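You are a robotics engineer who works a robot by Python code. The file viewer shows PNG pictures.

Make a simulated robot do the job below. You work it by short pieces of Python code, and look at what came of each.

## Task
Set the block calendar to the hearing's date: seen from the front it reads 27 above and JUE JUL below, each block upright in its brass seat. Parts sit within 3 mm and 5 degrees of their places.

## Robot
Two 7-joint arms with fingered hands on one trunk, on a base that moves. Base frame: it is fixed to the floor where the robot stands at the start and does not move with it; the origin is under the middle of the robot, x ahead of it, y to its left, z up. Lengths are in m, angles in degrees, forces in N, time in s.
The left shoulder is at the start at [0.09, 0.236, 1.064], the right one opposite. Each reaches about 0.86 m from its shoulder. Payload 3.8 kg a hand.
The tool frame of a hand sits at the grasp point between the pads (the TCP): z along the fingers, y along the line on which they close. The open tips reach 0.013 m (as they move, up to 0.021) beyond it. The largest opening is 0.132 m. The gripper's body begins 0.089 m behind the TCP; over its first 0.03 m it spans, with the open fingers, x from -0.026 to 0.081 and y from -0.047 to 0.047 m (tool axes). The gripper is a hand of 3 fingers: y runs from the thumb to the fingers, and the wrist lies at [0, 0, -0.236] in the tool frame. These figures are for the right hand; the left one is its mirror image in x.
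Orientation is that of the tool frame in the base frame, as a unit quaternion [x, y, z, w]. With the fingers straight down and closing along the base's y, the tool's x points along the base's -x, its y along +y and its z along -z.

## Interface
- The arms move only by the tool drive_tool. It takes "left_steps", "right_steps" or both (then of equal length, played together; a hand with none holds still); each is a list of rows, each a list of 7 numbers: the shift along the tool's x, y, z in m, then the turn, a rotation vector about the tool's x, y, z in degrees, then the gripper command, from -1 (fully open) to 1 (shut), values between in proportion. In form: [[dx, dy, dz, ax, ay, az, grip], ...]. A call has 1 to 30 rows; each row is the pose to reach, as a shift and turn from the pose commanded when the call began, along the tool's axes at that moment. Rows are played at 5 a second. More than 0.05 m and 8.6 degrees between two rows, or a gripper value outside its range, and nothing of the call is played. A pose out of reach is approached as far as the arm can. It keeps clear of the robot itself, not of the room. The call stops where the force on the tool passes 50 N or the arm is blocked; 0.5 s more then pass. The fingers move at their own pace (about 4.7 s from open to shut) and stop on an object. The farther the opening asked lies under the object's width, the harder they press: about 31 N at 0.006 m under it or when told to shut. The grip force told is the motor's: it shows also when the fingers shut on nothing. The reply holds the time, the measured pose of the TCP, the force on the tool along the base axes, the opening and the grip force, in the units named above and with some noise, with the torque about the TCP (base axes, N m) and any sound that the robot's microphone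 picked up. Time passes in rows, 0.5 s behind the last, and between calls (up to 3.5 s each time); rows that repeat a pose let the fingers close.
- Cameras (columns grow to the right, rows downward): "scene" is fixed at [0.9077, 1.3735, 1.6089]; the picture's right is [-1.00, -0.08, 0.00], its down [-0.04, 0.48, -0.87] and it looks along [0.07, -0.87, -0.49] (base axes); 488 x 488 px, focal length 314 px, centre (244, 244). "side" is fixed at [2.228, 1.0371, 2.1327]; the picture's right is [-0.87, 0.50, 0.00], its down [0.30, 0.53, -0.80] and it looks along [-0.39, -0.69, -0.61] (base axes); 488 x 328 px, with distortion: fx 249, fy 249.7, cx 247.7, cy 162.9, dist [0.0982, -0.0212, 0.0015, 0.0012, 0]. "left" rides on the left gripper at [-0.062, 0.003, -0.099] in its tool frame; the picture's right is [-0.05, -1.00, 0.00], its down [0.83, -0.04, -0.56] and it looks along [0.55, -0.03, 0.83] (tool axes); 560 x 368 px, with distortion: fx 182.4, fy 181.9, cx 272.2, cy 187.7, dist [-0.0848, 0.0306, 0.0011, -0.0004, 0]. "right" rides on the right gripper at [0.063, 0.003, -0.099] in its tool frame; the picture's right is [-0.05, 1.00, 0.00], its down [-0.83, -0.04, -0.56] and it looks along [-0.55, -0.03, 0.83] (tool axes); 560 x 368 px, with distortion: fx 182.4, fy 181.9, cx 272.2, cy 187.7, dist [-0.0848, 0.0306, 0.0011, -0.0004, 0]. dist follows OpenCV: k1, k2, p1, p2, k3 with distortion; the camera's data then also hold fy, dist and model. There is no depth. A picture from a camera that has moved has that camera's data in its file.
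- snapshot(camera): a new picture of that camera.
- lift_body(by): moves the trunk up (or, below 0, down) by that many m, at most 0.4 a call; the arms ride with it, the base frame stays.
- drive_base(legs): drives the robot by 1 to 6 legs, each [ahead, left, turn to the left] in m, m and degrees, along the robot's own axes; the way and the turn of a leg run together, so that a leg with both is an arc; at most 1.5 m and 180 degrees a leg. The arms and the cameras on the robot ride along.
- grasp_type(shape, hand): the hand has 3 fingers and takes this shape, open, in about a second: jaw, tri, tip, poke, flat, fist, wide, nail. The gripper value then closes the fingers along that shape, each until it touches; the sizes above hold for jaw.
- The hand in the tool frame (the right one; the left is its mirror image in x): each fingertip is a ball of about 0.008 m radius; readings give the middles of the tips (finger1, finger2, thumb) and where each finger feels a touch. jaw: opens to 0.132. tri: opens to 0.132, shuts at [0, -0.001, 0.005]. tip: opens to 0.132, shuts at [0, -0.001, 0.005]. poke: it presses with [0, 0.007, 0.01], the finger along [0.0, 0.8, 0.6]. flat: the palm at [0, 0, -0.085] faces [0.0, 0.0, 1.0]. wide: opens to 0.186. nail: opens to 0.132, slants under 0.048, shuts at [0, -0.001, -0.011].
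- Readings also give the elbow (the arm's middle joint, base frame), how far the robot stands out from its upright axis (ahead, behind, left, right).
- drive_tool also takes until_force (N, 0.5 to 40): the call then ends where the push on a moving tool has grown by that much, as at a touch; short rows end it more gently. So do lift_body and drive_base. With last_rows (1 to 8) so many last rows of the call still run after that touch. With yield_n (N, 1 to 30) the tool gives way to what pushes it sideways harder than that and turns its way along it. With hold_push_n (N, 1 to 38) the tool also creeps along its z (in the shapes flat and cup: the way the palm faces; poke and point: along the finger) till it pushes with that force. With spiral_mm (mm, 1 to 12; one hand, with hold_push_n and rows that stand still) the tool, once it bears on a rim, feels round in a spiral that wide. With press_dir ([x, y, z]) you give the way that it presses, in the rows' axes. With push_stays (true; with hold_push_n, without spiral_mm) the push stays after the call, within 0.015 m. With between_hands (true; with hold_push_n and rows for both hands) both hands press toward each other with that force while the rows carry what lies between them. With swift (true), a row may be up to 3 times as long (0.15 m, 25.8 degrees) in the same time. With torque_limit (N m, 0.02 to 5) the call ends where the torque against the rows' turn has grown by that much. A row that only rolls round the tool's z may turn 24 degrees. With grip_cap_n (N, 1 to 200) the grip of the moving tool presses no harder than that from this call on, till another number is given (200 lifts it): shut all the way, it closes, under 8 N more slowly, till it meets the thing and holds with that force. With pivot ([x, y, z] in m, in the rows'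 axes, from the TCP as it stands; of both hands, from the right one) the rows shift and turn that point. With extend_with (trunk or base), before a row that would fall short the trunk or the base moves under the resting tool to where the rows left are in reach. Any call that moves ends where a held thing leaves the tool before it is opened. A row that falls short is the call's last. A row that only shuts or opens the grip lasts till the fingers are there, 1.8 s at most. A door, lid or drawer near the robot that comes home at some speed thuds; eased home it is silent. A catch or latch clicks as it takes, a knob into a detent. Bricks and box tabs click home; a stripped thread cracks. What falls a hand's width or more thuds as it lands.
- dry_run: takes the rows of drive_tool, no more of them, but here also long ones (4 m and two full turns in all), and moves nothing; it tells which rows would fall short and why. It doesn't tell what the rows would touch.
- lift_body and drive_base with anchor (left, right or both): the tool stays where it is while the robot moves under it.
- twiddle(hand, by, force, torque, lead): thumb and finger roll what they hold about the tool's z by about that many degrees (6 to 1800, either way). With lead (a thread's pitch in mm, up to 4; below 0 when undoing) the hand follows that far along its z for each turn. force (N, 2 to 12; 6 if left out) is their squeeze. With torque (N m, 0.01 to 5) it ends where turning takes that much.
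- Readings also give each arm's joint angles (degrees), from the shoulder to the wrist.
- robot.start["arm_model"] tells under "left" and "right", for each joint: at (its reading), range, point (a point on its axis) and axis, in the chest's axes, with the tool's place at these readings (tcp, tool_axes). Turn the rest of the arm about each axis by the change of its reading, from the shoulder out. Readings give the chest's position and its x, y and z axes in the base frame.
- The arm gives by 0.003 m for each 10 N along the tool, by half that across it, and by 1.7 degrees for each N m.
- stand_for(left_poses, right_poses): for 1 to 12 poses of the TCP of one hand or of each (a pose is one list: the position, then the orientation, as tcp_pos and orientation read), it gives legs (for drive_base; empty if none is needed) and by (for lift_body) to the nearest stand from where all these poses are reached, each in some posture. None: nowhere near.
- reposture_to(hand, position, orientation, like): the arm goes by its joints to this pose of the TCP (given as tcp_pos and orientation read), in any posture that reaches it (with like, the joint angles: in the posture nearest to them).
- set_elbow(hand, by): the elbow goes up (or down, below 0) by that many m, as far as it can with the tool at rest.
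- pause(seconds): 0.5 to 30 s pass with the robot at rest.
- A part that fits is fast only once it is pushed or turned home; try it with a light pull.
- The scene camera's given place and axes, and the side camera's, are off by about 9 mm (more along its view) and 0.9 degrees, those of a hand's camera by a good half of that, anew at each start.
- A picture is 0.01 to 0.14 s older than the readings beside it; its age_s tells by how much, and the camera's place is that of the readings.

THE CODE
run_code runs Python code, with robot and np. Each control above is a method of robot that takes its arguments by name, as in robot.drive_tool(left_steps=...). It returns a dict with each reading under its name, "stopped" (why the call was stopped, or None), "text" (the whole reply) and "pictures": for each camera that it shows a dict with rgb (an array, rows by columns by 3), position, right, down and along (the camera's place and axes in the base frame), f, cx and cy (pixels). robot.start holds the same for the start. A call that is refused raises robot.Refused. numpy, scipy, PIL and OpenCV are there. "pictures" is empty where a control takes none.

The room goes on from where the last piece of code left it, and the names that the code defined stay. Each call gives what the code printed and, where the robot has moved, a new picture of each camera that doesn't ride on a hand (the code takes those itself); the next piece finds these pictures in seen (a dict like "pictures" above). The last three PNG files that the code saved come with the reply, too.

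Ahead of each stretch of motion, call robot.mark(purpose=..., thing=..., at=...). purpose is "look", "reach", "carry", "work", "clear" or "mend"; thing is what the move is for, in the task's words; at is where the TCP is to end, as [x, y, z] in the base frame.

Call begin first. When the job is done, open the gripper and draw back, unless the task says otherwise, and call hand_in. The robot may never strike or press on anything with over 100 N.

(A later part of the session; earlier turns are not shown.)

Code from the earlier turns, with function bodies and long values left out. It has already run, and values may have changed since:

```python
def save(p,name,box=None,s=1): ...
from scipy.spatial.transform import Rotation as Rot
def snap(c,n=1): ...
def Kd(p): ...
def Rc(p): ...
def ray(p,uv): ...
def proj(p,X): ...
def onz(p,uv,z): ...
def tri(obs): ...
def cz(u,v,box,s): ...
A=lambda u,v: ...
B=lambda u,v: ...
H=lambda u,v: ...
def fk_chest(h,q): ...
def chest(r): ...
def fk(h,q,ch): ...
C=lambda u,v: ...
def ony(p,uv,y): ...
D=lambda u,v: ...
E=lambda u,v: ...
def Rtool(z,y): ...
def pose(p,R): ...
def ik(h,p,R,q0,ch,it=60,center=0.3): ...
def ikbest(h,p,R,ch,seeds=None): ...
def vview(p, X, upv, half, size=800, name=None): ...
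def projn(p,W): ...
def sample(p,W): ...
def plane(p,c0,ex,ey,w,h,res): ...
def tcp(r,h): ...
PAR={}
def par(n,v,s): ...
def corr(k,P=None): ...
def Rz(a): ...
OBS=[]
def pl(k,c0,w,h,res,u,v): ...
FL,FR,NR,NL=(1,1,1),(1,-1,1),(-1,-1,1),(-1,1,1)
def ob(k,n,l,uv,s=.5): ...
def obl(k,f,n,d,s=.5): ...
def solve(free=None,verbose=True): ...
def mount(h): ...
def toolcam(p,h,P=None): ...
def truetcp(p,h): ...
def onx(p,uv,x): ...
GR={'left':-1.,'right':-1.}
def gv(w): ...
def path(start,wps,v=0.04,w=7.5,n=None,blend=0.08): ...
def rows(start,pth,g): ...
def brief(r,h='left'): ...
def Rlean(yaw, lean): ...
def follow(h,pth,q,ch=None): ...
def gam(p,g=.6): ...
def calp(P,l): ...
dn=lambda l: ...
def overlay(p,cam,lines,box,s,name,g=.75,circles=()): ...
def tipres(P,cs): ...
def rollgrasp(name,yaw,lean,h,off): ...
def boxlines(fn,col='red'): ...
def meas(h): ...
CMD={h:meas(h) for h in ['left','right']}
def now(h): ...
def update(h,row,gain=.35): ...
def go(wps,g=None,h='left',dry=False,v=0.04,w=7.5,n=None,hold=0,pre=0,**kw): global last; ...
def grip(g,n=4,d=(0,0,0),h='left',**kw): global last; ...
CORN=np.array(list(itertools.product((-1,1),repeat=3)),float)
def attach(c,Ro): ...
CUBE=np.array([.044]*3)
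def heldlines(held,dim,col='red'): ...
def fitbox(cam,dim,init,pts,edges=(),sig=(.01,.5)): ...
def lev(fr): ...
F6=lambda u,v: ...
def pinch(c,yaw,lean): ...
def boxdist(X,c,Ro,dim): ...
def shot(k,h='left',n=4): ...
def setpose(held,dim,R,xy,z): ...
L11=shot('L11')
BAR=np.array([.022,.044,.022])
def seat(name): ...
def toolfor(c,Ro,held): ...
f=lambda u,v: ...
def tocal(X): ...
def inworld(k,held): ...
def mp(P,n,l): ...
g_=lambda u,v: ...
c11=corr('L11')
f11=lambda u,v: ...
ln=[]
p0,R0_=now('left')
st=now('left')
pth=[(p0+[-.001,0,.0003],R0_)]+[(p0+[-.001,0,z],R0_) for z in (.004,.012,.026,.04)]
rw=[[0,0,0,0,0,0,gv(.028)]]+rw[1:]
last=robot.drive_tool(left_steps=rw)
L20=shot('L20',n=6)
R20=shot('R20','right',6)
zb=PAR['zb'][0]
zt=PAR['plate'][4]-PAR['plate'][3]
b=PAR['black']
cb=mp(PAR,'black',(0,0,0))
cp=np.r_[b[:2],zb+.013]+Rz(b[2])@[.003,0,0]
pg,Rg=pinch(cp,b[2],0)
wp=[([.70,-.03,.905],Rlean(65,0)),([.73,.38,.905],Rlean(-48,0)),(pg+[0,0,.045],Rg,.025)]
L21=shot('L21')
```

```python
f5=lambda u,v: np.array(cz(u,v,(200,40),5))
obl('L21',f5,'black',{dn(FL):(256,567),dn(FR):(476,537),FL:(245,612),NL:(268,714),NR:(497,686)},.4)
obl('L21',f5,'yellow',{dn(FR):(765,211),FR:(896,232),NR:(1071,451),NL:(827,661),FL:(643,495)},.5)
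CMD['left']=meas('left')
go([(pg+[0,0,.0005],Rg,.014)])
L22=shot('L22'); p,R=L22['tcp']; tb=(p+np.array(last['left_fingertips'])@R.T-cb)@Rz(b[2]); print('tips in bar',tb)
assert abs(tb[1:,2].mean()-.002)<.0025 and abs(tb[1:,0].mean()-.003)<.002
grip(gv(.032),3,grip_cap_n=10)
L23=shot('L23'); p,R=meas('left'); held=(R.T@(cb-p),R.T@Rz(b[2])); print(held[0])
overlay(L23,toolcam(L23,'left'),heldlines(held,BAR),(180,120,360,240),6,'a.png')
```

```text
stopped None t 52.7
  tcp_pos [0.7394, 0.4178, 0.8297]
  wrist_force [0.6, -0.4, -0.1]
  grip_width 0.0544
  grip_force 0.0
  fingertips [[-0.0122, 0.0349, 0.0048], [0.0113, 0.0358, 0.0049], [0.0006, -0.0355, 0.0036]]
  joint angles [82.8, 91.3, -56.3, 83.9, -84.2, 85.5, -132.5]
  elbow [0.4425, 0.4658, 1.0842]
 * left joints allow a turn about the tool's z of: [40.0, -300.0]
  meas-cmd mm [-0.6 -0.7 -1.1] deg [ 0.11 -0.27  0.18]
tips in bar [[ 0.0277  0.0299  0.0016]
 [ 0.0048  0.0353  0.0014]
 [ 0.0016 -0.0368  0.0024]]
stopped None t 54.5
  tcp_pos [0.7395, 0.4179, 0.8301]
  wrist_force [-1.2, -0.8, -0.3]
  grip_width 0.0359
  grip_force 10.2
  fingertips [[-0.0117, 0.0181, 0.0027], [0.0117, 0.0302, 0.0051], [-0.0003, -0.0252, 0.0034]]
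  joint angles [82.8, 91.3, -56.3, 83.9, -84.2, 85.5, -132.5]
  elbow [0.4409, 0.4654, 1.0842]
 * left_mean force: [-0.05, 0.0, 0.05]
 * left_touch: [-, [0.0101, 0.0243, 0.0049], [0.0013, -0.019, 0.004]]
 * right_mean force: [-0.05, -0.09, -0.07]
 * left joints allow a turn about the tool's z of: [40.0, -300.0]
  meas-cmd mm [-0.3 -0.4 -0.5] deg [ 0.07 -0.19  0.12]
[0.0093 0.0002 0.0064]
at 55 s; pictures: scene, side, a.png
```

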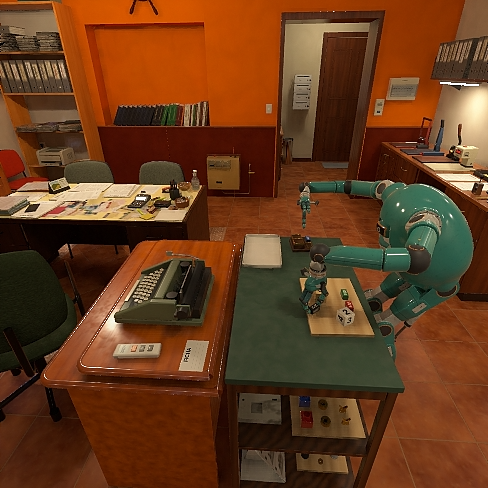

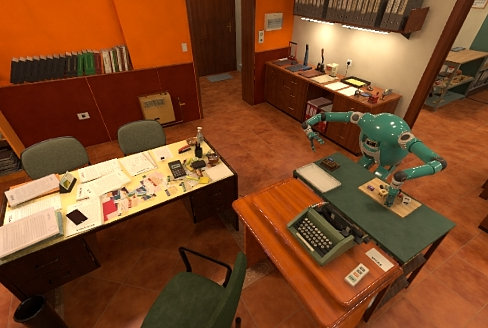

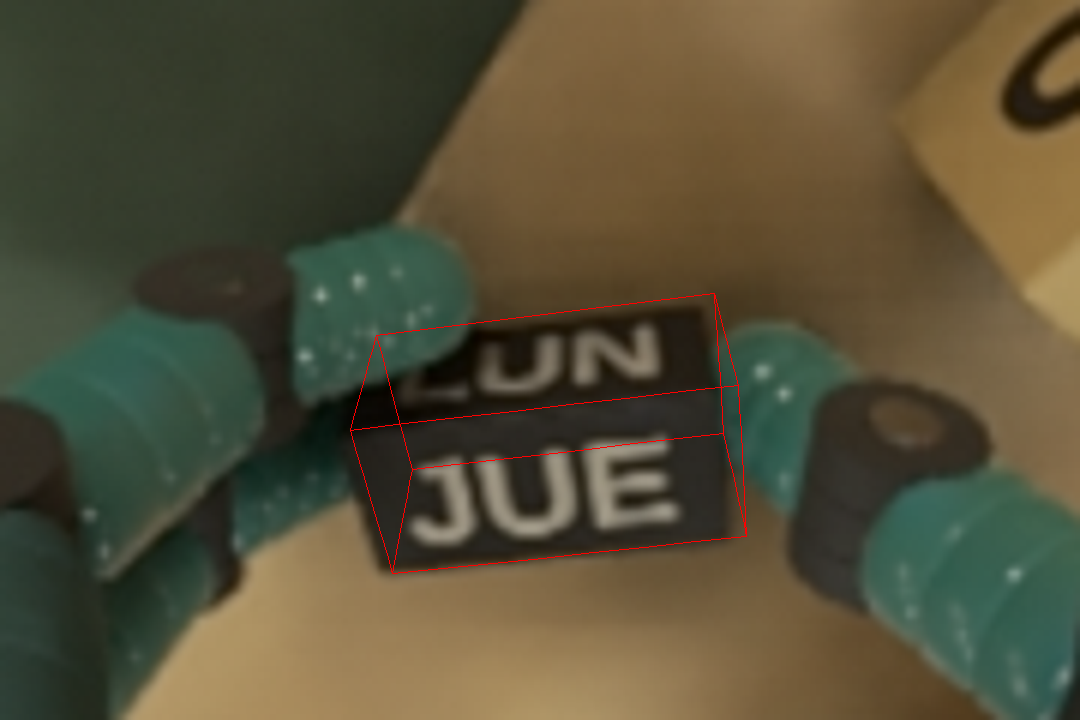

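```python
held=(held[0]+[0,.001,0],held[1])
Rs=pinch(cp,-72,-69)[1]; ps_=setpose(held,BAR,Rs,(.70,.05),zt+.001)
wp=[pinch(cp+[0,0,.075],b[2],0)+(.022,),pinch([.70,.07,.865],-70,-60),pinch([.70,.052,zt+.028],-72,-68)+(.022,),(ps_,Rs,.007)]
pth=go(wp,dry=True)
ft=np.array(last['left_fingertips']); cy=mp(PAR,'yellow',(0,0,0))
print('min clearance to yellow',min(min(boxdist(p+ft@R.T,cy,Rz(PAR['yellow'][2]),CUBE).min()-.009,boxdist(p+(held[0]+(CORN*BAR/2)@held[1].T)@R.T,cy,Rz(PAR['yellow'][2]),CUBE).min()) for p,R in pth))
robot.mark(purpose="work",thing="JUE block",at=list(map(float,ps_)))
go(wp)
L24=shot('L24')
overlay(L24,toolcam(L24,'left'),heldlines(held,BAR),(180,120,360,240),6,'a.png')
```

```text
17 every row is in reach
left fingertips at the last pose, as now bent (base frame): [[0.711, 0.049, 0.839], [0.725, 0.06, 0.818], [0.671, 0.044, 0.82]]
(array([  42.7531,   70.4908,  -26.5714,  116.5495,  -63.6459,   31.911 , -156.7131]), np.float64(12.114214605965742), array([0.4029, 0.4574, 0.9302]))
min clearance to yellow 0.019943816761220954
stopped None t 58.3
  tcp_pos [0.6962, 0.053, 0.8265]
  wrist_force [0.0, -0.8, -0.1]
  grip_width 0.036
  grip_force 9.5
  fingertips [[-0.0117, 0.0181, 0.0027], [0.0117, 0.0302, 0.0051], [-0.0003, -0.0252, 0.0034]]
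  joint angles [48.2, 76.6, -36.2, 117.0, -52.8, 25.6, -165.0]
  elbow [0.4153, 0.4673, 0.9667]
 * left_touch: [-, [0.0103, 0.0238, 0.0052], [0.0014, -0.019, 0.0046]]
 * left joints allow a turn about the tool's z of: [20.0, -360.0]
  meas-cmd mm [-0.6  1.6 -0.5] deg [ 0.29 -0.07 -0.01]
at 58 s; pictures: scene, side, a.png
```

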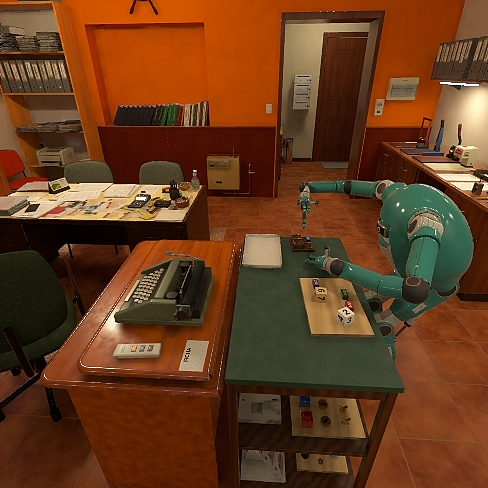

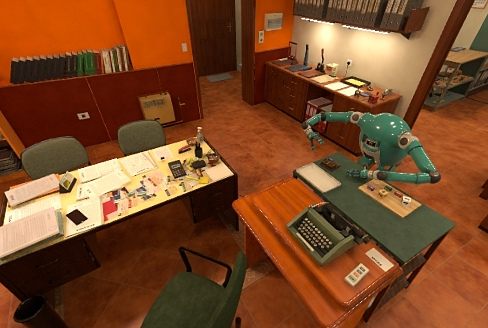

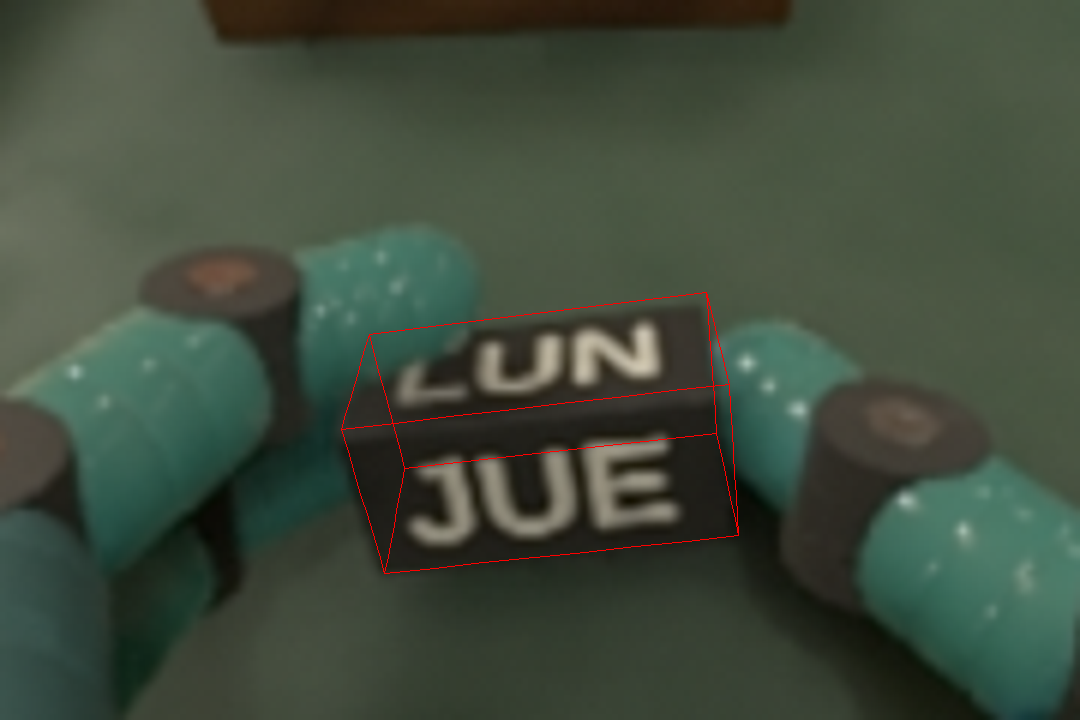

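```python
grip(gv(.058),2,(0,0,-.001))
L25=shot('L25'); save(gam(L25,.7),'a.png',(180,120,360,240),6)
```

```text
stopped None t 59.2
  tcp_pos [0.6959, 0.0531, 0.8246]
  wrist_force [0.1, -0.5, -0.1]
  grip_width 0.0484
  grip_force 0.1
  fingertips [[-0.012, 0.0277, 0.0043], [0.0115, 0.036, 0.0063], [0.0004, -0.033, 0.0041]]
  joint angles [47.1, 75.6, -34.5, 116.9, -55.0, 26.6, -163.4]
  elbow [0.4107, 0.4647, 0.9601]
 * left joints allow a turn about the tool's z of: [20.0, -360.0]
  meas-cmd mm [-0.5  0.6 -0.8] deg [ 0.2  -0.09 -0.05]
at 59 s; pictures: scene, side, a.png
```

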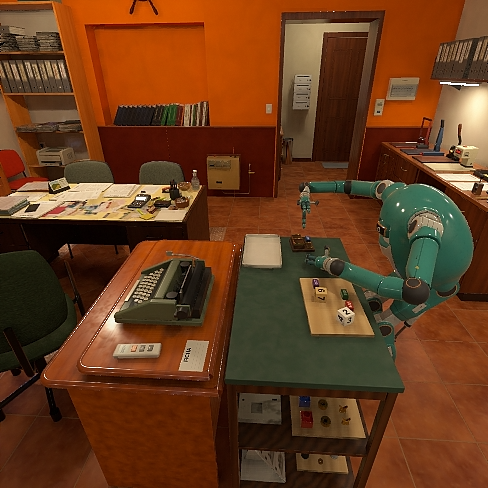

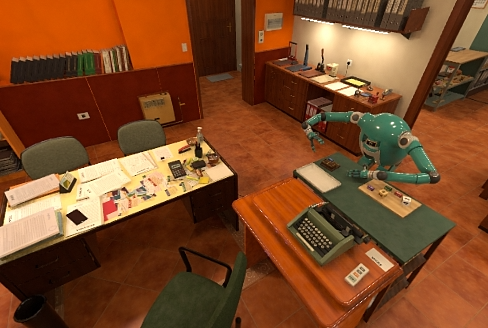

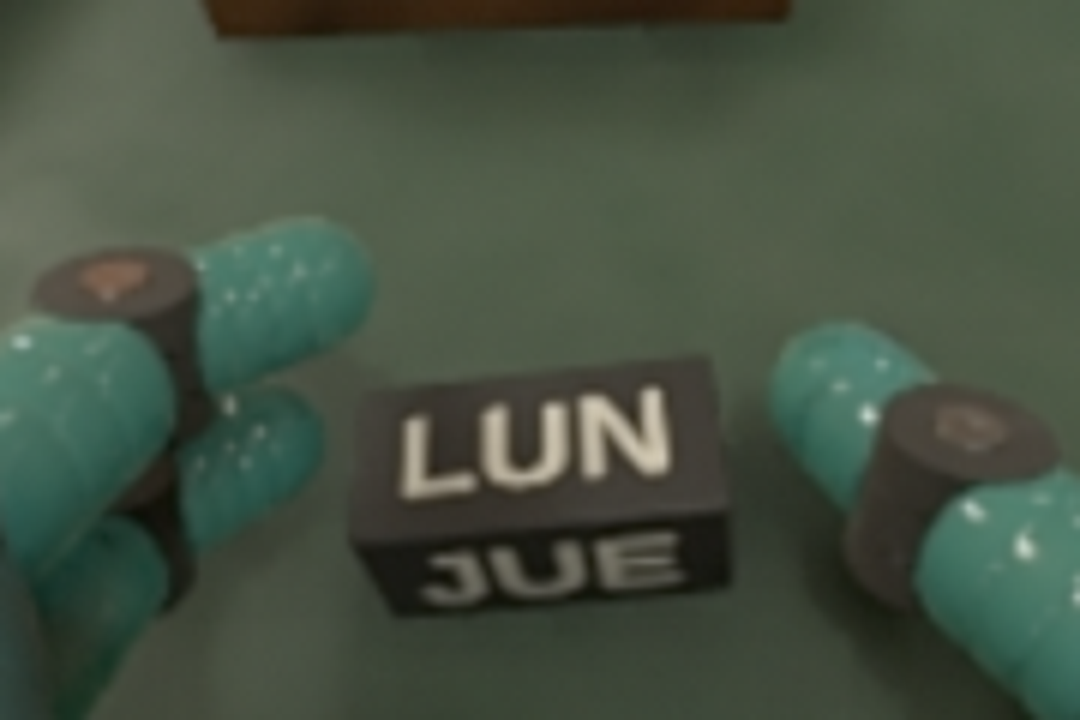

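```python
par('black2T',[.70,.056,-72],[.05,.05,20])
obl('L25',F6,'black2T',{FL:(357,395),FR:(710,355),NR:(731,507),NL:(348,544),dn(NL):(394,618),dn(NR):(732,587)},.4)
solve(['black2T'])
b=PAR['black2T']; cb=mp(PAR,'black2T',(0,0,0))
Rg=Rlean(b[2]+90,0); pg=np.r_[b[:2],.8205]-Rg[:,1]*.0007
wp=[pinch([b[0],b[1]+.002,zt+.042],-72,-55)+(.012,),(pg+[0,0,.03],Rlean(b[2]+86,0)),(pg,Rg,.012)]
robot.mark(purpose="reach",thing="JUE block",at=list(map(float,pg)))
go(wp,g=lambda n:[gv(.058)]*6+[gv(.036)]*(n-6))
L26=shot('L26')
p,R=L26['tcp']; print(p,'tips in bar',(p+np.array(last['left_fingertips'])@R.T-cb)@Rz(b[2]))
overlay(L26,corr('L26'),boxlines(lambda l:mp(PAR,'black2T',l)),(180,120,360,240),6,'a.png',.6)
```

```text
rms 0.7461836140649893
black2T [  0.6979   0.0583 -73.1597] +- [0.0001 0.0002 0.3745]
stopped None t 63.9
  tcp_pos [0.6961, 0.0577, 0.8212]
  wrist_force [0.1, 0.0, 0.3]
  grip_width 0.0361
  grip_force 0.1
  fingertips [[-0.0119, 0.0255, 0.0054], [0.0116, 0.0254, 0.0052], [0.0003, -0.0267, 0.0043]]
  joint angles [99.9, 57.1, -63.7, 108.5, -93.2, 93.5, 0.0]
  elbow [0.5833, 0.3332, 1.0386]
 * left joints allow a turn about the tool's z of: [170.0, -170.0]
  meas-cmd mm [-2.8 -0.8  0.1] deg [-0.15  0.16 -0.14]
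[0.6953 0.0569 0.8206] tips in bar [[-0.0248  0.009   0.0039]
 [-0.0248 -0.0145  0.0042]
 [ 0.0273 -0.0033  0.0051]]
at 64 s; pictures: scene, side, a.png
```

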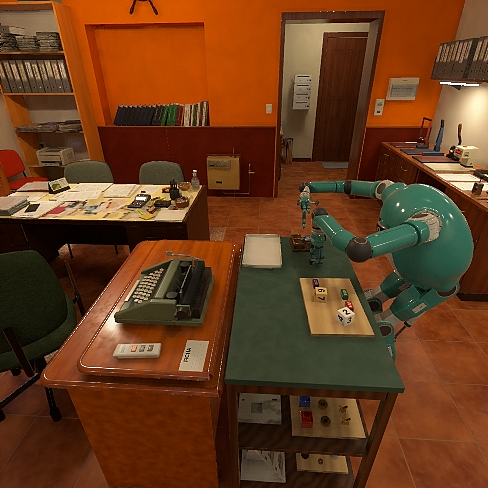

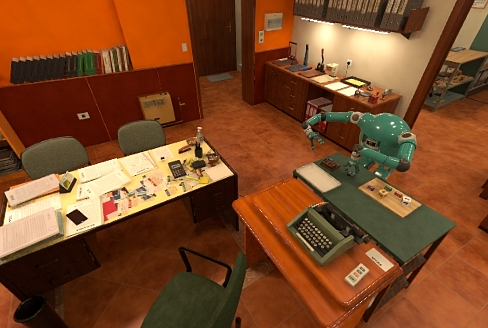

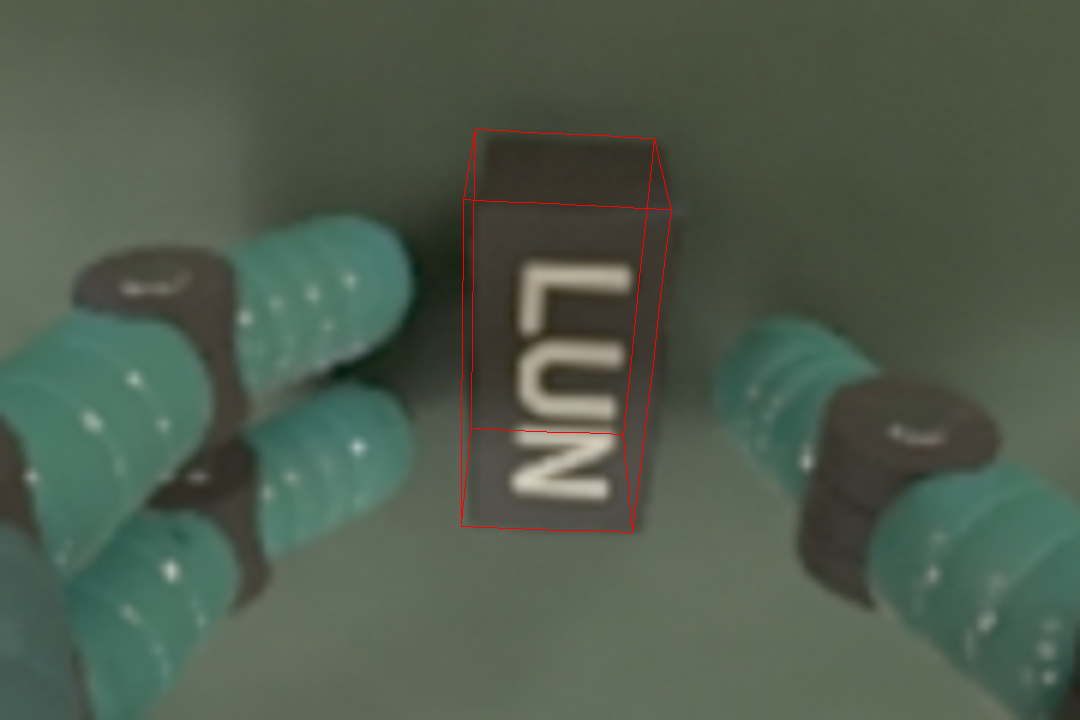

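```python
grip(gv(.010),3,-Rg[:,0]*.0024-Rg[:,1]*.001+[0,0,.0005],grip_cap_n=10)
L27=shot('L27'); save(gam(L27,.6),'a.png',(180,120,360,240),6)
```

```text
stopped None t 64.9
  tcp_pos [0.6988, 0.0564, 0.8196]
  wrist_force [-0.2, -0.1, -0.6]
  grip_width 0.0177
  grip_force 10.2
  fingertips [[-0.0119, 0.0181, 0.0052], [0.0117, 0.0178, 0.0057], [0.0003, -0.0153, 0.0048]]
  joint angles [100.0, 57.0, -63.7, 107.8, -93.2, 93.6, -0.5]
  elbow [0.5808, 0.3333, 1.0363]
 * left_mean force: [0.36, 0.26, 0.21]
 * left_touch: [[-0.0112, 0.012, 0.0053], [0.0104, 0.0112, 0.0052], [0.0003, -0.0106, 0.0041]]
 * right_mean force: [0.07, 0.12, 0.09]
 * left joints allow a turn about the tool's z of: [170.0, -170.0]
  meas-cmd mm [-1.5  0.  -1.5] deg [-0.08  0.12 -0.07]
at 65 s; pictures: scene, side, a.png
```

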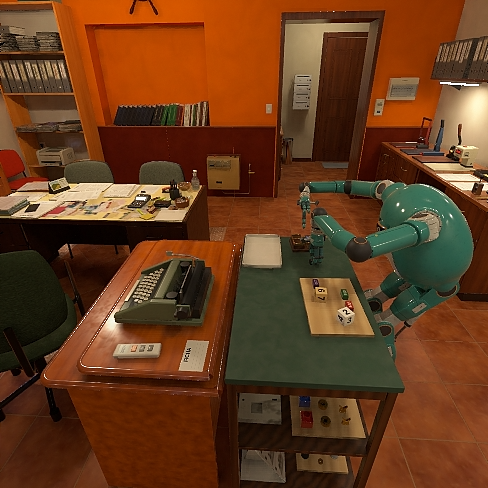

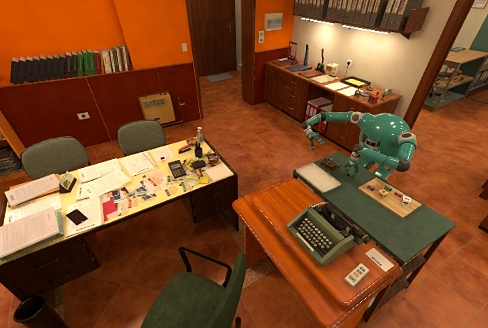

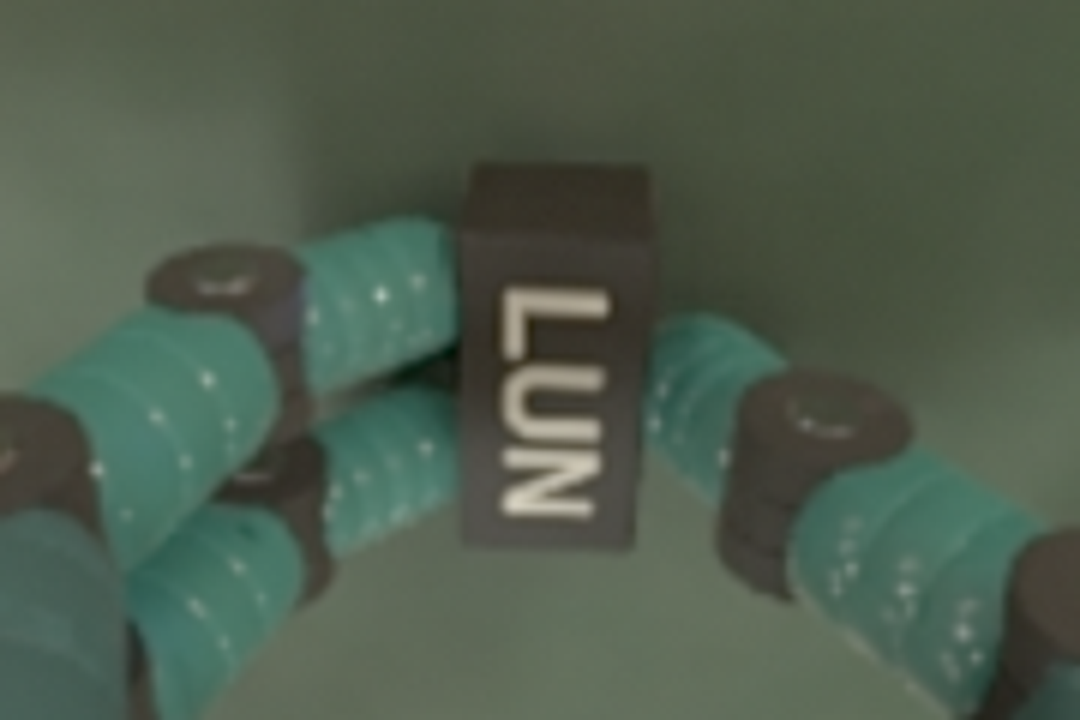

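```python
tc=toolcam(L27,'left'); p,R=meas('left')
held=fitbox(tc,BAR,(R.T@(cb-p),R.T@Rz(b[2])),[(dn(FL),F6(649,166)),(dn(NL),F6(471,161)),(FL,F6(663,239)),(NL,F6(456,233)),(NR,F6(459,546)),(FR,F6(634,551))],sig=(.002,.02))
print(held)
def seat(name):
    d=PAR['cald']; y={'JUE':1,'JUL':-1,'2':1,'7':-1}[name]*.026
    return calp(PAR,[0,y,.0115]) if len(name)==3 else calp(PAR,[d[3],y,PAR['step'][3]+.0225])
pt,Rt=toolfor(seat('JUE'),Rz(PAR['cal'][2]),held); print(pt,Rt)
p0,R0_=now('left')
wp=[(p0+[0,0,.045],Rz(10)@R0_,.018),(pt+[0,0,.036],Rt),(pt+[0,0,.015],Rt,.012)]
robot.mark(purpose="carry",thing="JUE block",at=list(map(float,pt)))
go(wp)
L28=shot('L28',n=8); R28=shot('R28','right',8)
save(gam(L28,.6),'a.png',(230,115,430,275),6); save(gam(R28,.6),'b.png',(255,68,365,188),9)
```

```text
res [-0.1 -0.1 -0.1 -0.4  0.   0.1  0.1 -0.1  0.3  0.2 -0.3  0.2  0.4 -0.1  0.6  0.1  0.  -0.3]
(array([0.0017, 0.0008, 0.0114]), array([[-0.0175, -0.9998,  0.0019],
       [-0.9998,  0.0175,  0.0055],
       [-0.0055, -0.0018, -1.    ]]))
[ 0.7085 -0.0845  0.8378] [[ 0.1054 -0.9944 -0.0052]
 [-0.9944 -0.1054 -0.0024]
 [ 0.0019  0.0055 -1.    ]]
stopped None t 68.4
  tcp_pos [0.7072, -0.0833, 0.8517]
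  wrist_force [0.1, 0.3, -0.4]
  grip_width 0.0177
  grip_force 9.7
  fingertips [[-0.0119, 0.0181, 0.0052], [0.0117, 0.0169, 0.0054], [0.0008, -0.0168, 0.0033]]
  joint angles [110.8, 34.6, -66.3, 90.2, -92.7, 96.7, 85.2]
  elbow [0.6256, 0.2028, 1.054]
 * left_touch: [[-0.0124, 0.0118, 0.0046], [0.0109, 0.0108, 0.0055], [0.0, -0.0105, 0.004]]
 * left joints allow a turn about the tool's z of: [250.0, -90.0]
  meas-cmd mm [-1.7  1.6 -0.8] deg [-0.09 -0.02 -0.19]
at 68 s; pictures: scene, side, a.png, b.png
```

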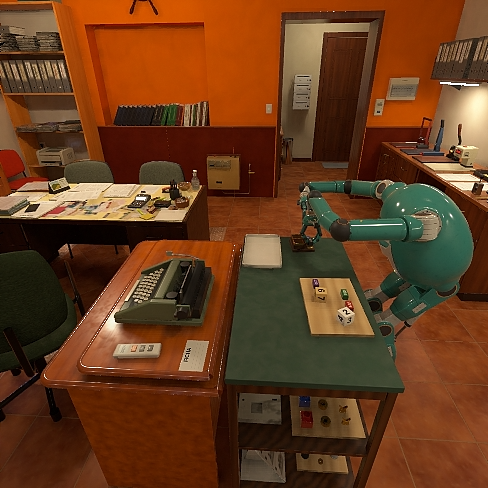

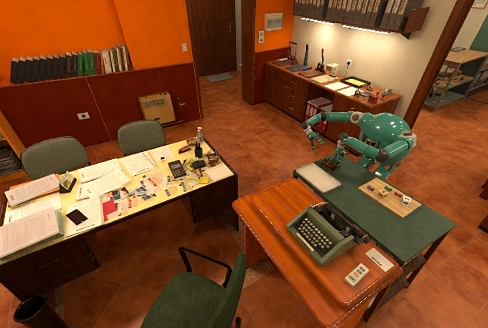

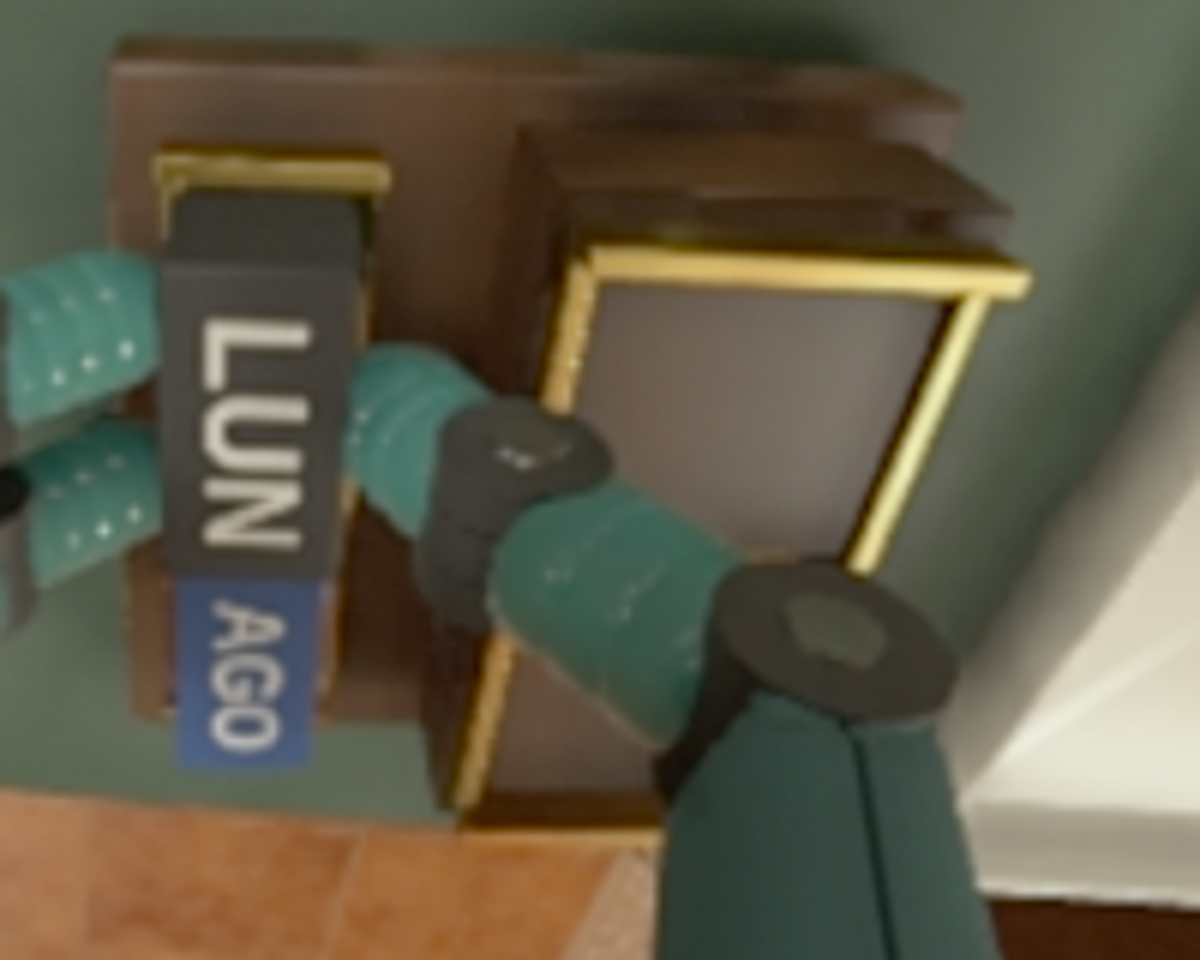

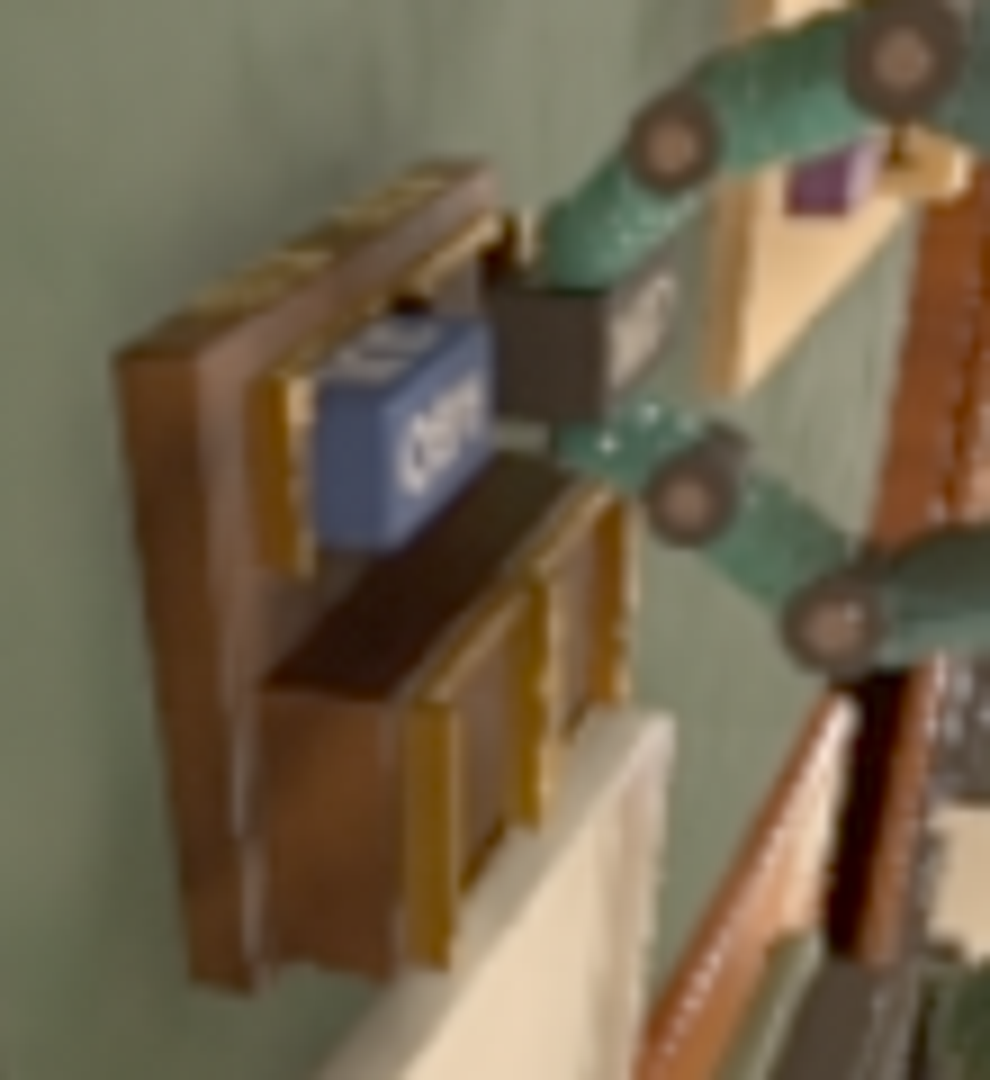

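```python
f=lambda u,v: np.array(cz(u,v,(230,115),6))
par('hb28',[-.001,.026,.026,0,0,0],[.01]*3+[.7,.7,2])
obl('L28',f,'hb28',{dn(FL):(350,196),dn(NL):(174,191),FL:(363,269),NL:(158,263),NR:(161,576),FR:(335,580)},.3)
obl('L28',f,'chf',{NL:(155,167),FL:(391,178)},.3)
obl('L28',f,'chr',{NL:(592,263),FL:(1030,283),NR:(458,832)},.3)
obl('L28',f,'plate',{NL:(108,60),dn(NL):(122,35),FL:(963,100),NR:(135,716)},.5)
obl('L28',f,'hb20',{NR:(178,767),FR:(309,771)},.3)
obl('R17',g_,'hb28',{dn(NR):(485,281),NR:(610,291),FR:(600,425)},.6)
solve(verbose=False)
for k in ['cal','cald','hb20','hb28','im_L28']: print(k,PAR[k])
c_,Ro=inworld('L28',held); print('bar in cal',tocal(c_),Rot.from_matrix(Rz(-PAR['cal'][2])@Ro).as_rotvec(degrees=True))
for k,n,l,uv,s in OBS[-20:]: print(k,n,l,(projn(corr(k),mp(PAR,n,l))-uv).round(2))
```

```text
cal [ 0.711  -0.1122  6.9897]
cald [0.0503 0.0276 0.0524 0.0603]
hb20 [-0.0004 -0.0263  0.0122 -0.5016 -0.4384 -0.2258]
hb28 [-0.0016  0.0287  0.0275  0.0151 -0.1686 -0.0058]
im_L28 [-0.0002 -0.0001  0.0003  0.0011 -0.0004  0.0012]
bar in cal [-0.0017  0.0276  0.0256] [-0.1566  0.0049 -0.0549]
L28 hb28 (1, 1, -1) [-0.12 -0.18]
L28 hb28 (-1, 1, -1) [-0.2  -0.41]
L28 hb28 (1, 1, 1) [0.05 0.07]
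L28 hb28 (-1, 1, 1) [ 0.15 -0.13]
L28 hb28 (-1, -1, 1) [0.37 0.27]
L28 hb28 (1, -1, 1) [-0.45  0.45]
L28 chf (-1, 1, 1) [0.32 0.32]
L28 chf (1, 1, 1) [-0.28 -0.12]
L28 chr (-1, 1, 1) [-0.47 -0.24]
L28 chr (1, 1, 1) [-0.18 -0.09]
L28 chr (-1, -1, 1) [0.3  0.18]
L28 plate (-1, 1, 1) [0.51 0.06]
L28 plate (-1, 1, -1) [ 0.11 -0.17]
L28 plate (1, 1, 1) [0.36 0.49]
L28 plate (-1, -1, 1) [-0.06 -0.1 ]
L28 hb20 (-1, -1, 1) [ 0.36 -0.05]
L28 hb20 (1, -1, 1) [-0.11 -0.01]
R17 hb28 (-1, -1, -1) [-0.6   0.91]
R17 hb28 (-1, -1, 1) [-0.59  0.28]
R17 hb28 (1, -1, 1) [-0.05 -0.07]
at 68 s; pictures: none, as the robot has not moved
```

```python
p0,R0_=now('left'); d=Rz(PAR['cal'][2])@[.0018,-.0020,0]
go([(p0+d-[0,0,.002],R0_,.002),(p0+d-[0,0,.0175],R0_,.003)],until_force=4)
L29=shot('L29',n=8); R29=shot('R29','right',8)
print(L29['tcp'][0]-L28['tcp'][0])
save(gam(L29,.6),'a.png',(230,115,430,275),6); save(gam(R29,.6),'b.png',(255,68,365,188),9)
```

```text
stopped None t 70.6
  tcp_pos [0.7098, -0.0868, 0.8366]
  wrist_force [-2.6, 0.8, 3.3]
  grip_width 0.0178
  grip_force 10.3
  fingertips [[-0.0119, 0.0181, 0.0052], [0.0117, 0.0169, 0.0054], [0.0001, -0.0164, 0.0044]]
  joint angles [109.8, 33.8, -67.2, 89.3, -94.1, 95.4, 84.6]
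  elbow [0.624, 0.2003, 1.0433]
 * left_touch: [[-0.0125, 0.0115, 0.0055], [0.0116, 0.0119, 0.0051], [0.0004, -0.0106, 0.0048]]
 * left joints allow a turn about the tool's z of: [250.0, -90.0]
  meas-cmd mm [-0.4 -0.4  1.8] deg [-0.07 -0.11 -0.21]
[ 0.0028 -0.0033 -0.0151]
at 71 s; pictures: scene, side, a.png, b.png
```

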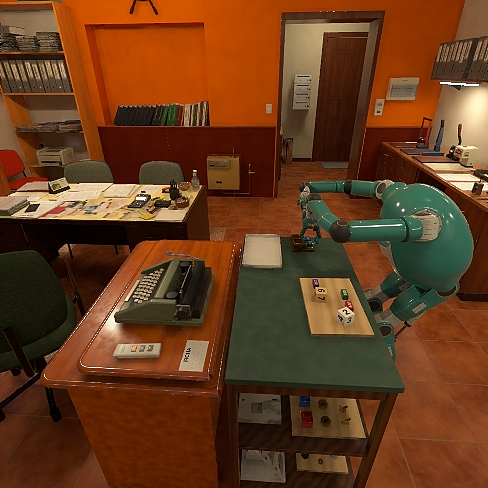

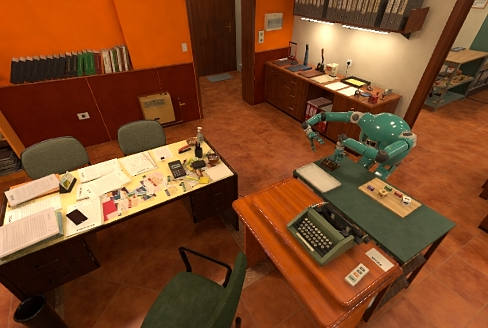

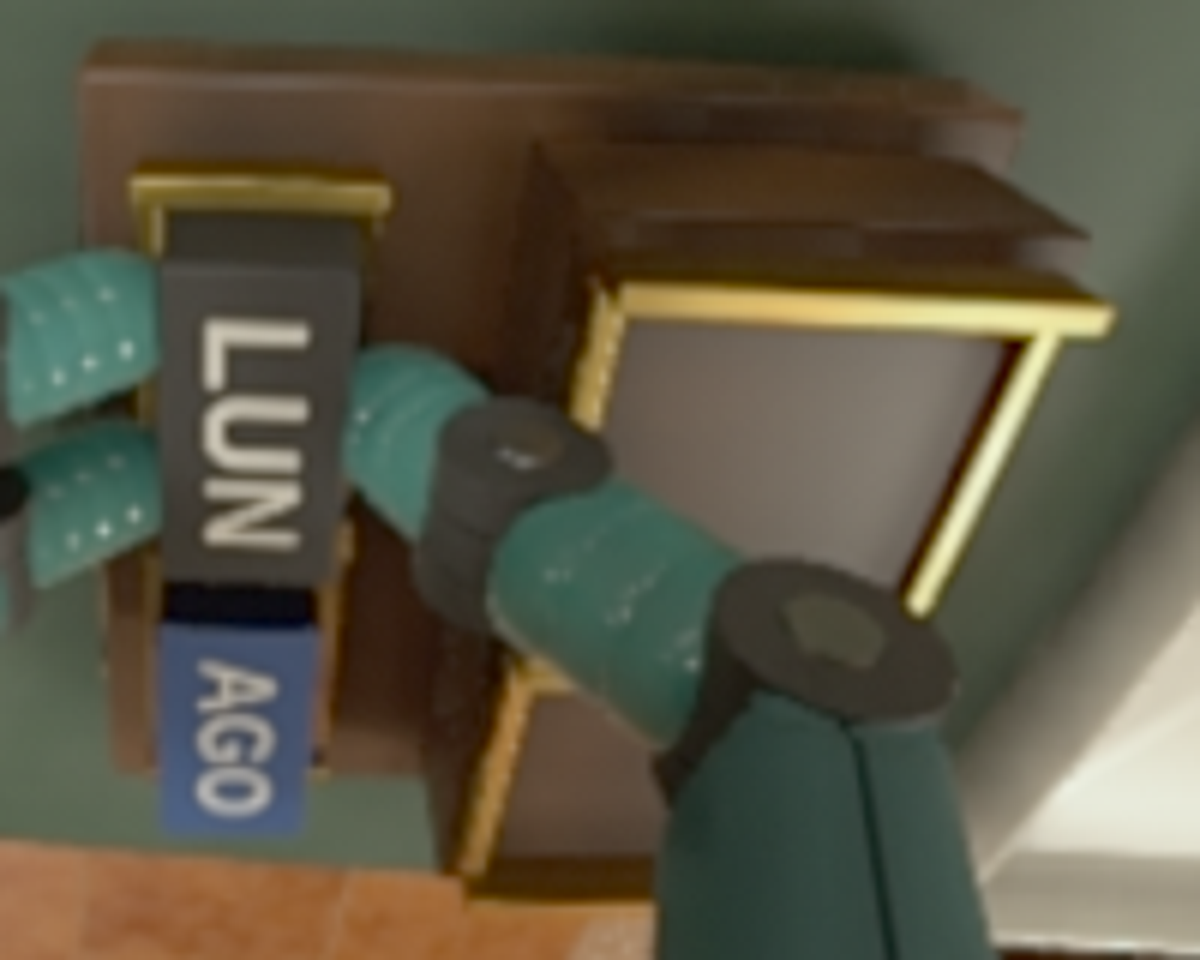

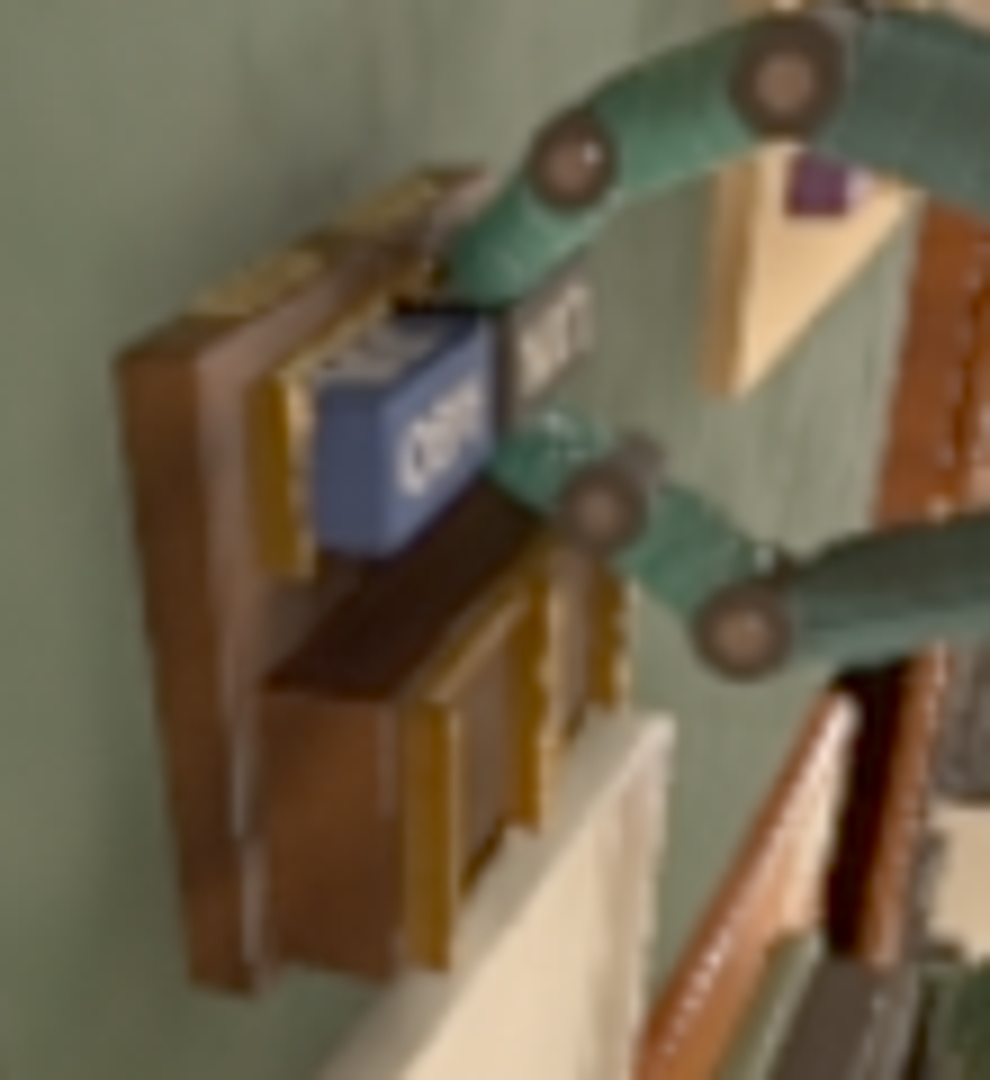

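```python
b=PAR['white']; cw=mp(PAR,'white',(0,0,0))
pg,Rg=rollgrasp('white',b[2],32,.027,.0077)
p0,R0_=now('left')
up1=(p0+[-.0015,0,.035],R0_,.012)
wp=[up1,([.70,.02,.915],Rlean(65,0)),([.665,.40,.925],Rlean(-50,24)),(pg-Rg[:,2]*.03+[0,0,.02],Rg,.025)]
print(pg); go(wp,dry=True,w=8.2)
hw=(Rg.T@(cw-pg),Rg.T@Rz(b[2]))
RY=Rot.from_rotvec([0,-90,0],degrees=True).as_matrix()
pt,Rt=toolfor(seat('2'),Rz(PAR['cal'][2])@RY,hw); print(pt,Rt)
print(robot.dry_run(left_steps=rows(now('left'),[w_[:2] for w_ in wp]+[(pg,Rg),(np.array([.66,.40,.93]),Rlean(-50,20)),(np.array([.74,.02,.93]),Rlean(-10,-35)),(pt+[0,0,.03],Rt),(pt,Rt)],0))['text'])
```

```text
[0.6331 0.4657 0.8436]
26 every row is in reach
left fingertips at the last pose, as now bent (base frame): [[0.661, 0.455, 0.879], [0.649, 0.472, 0.891], [0.626, 0.445, 0.886]]
(array([ 130.9761,   95.1502, -112.1955,  100.63  ,  -91.2656,  101.5405, -120.7655]), np.float64(11.167772048230745), array([0.4372, 0.4512, 1.1644]))
[ 0.759  -0.0796  0.8712] [[-0.526  -0.1217  0.8417]
 [-0.0645  0.9926  0.1032]
 [-0.848   0.     -0.5299]]
every row is in reach
left fingertips at the last pose, as now bent (base frame): [[0.768, -0.061, 0.879], [0.755, -0.063, 0.858], [0.765, -0.095, 0.869]]
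at 71 s; pictures: scene, side
```

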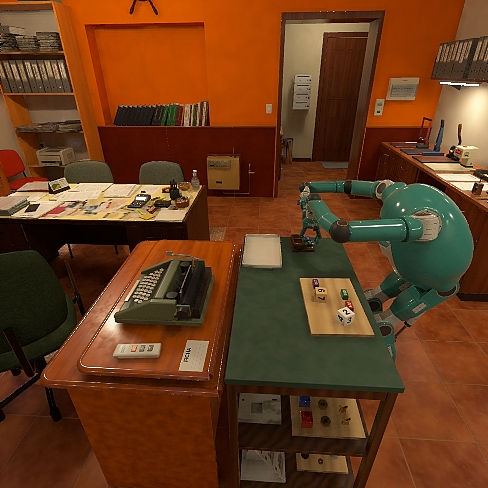

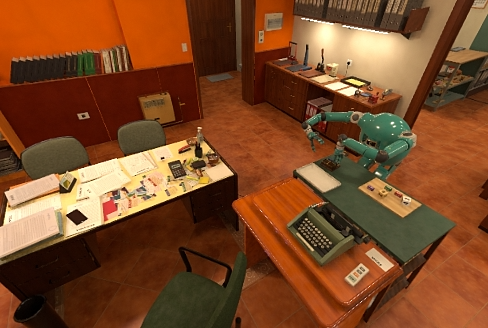

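```python
robot.mark(purpose="clear",thing="JUE block",at=list(map(float,up1[0])))
st=now('left'); pth=[(p0+[-.0015,0,z],R0_) for z in (.001,.001,.005,.014,.027,.04)]
rw=rows(st,pth,gv(.028)); last=robot.drive_tool(left_steps=rw); GR['left']=gv(.028); brief(last); update('left',rw[-1])
L30=shot('L30',n=4); R30=shot('R30','right',4)
robot.mark(purpose="reach",thing="2 block",at=list(map(float,pg)))
go(wp[1:],g=gv(.058),w=8)
L31=shot('L31')
save(gam(L30,.6),'a.png',(230,95,430,255),6); save(gam(R30,.6),'b.png',(255,68,365,188),9)
overlay(L31,corr('L31'),boxlines(lambda l:mp(PAR,'white',l))+boxlines(lambda l:mp(PAR,'red',l)),(160,0,400,240),4.5,'c.png')
```

```text
stopped None t 72.2
  tcp_pos [0.7099, -0.0863, 0.875]
  wrist_force [0.1, -0.3, -0.2]
  grip_width 0.0267
  grip_force 0.1
  fingertips [[-0.0124, 0.0219, 0.0052], [0.0113, 0.0229, 0.0052], [-0.0009, -0.0239, 0.0038]]
  joint angles [113.1, 34.3, -65.0, 88.8, -90.9, 98.6, 84.8]
  elbow [0.6236, 0.1967, 1.0687]
 * left joints allow a turn about the tool's z of: [250.0, -90.0]
  meas-cmd mm [ 1.1 -0.1 -0.2] deg [-0.05  0.   -0.11]
stopped None t 77.3
  tcp_pos [0.6371, 0.4515, 0.8898]
  wrist_force [-0.6, -0.4, 0.3]
  grip_width 0.0562
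  grip_force 0.0
  fingertips [[-0.0123, 0.037, 0.0043], [0.0118, 0.0358, 0.0055], [0.0002, -0.0371, 0.0034]]
  joint angles [103.6, 96.6, -78.5, 101.6, -95.4, 109.1, -121.1]
  elbow [0.4321, 0.4633, 1.1267]
 * left joints allow a turn about the tool's z of: [50.0, -290.0]
  meas-cmd mm [-3.3 -0.2  0.6] deg [-0.07 -0.15  0.02]
at 77 s; pictures: scene, side, a.png, b.png, c.png
```

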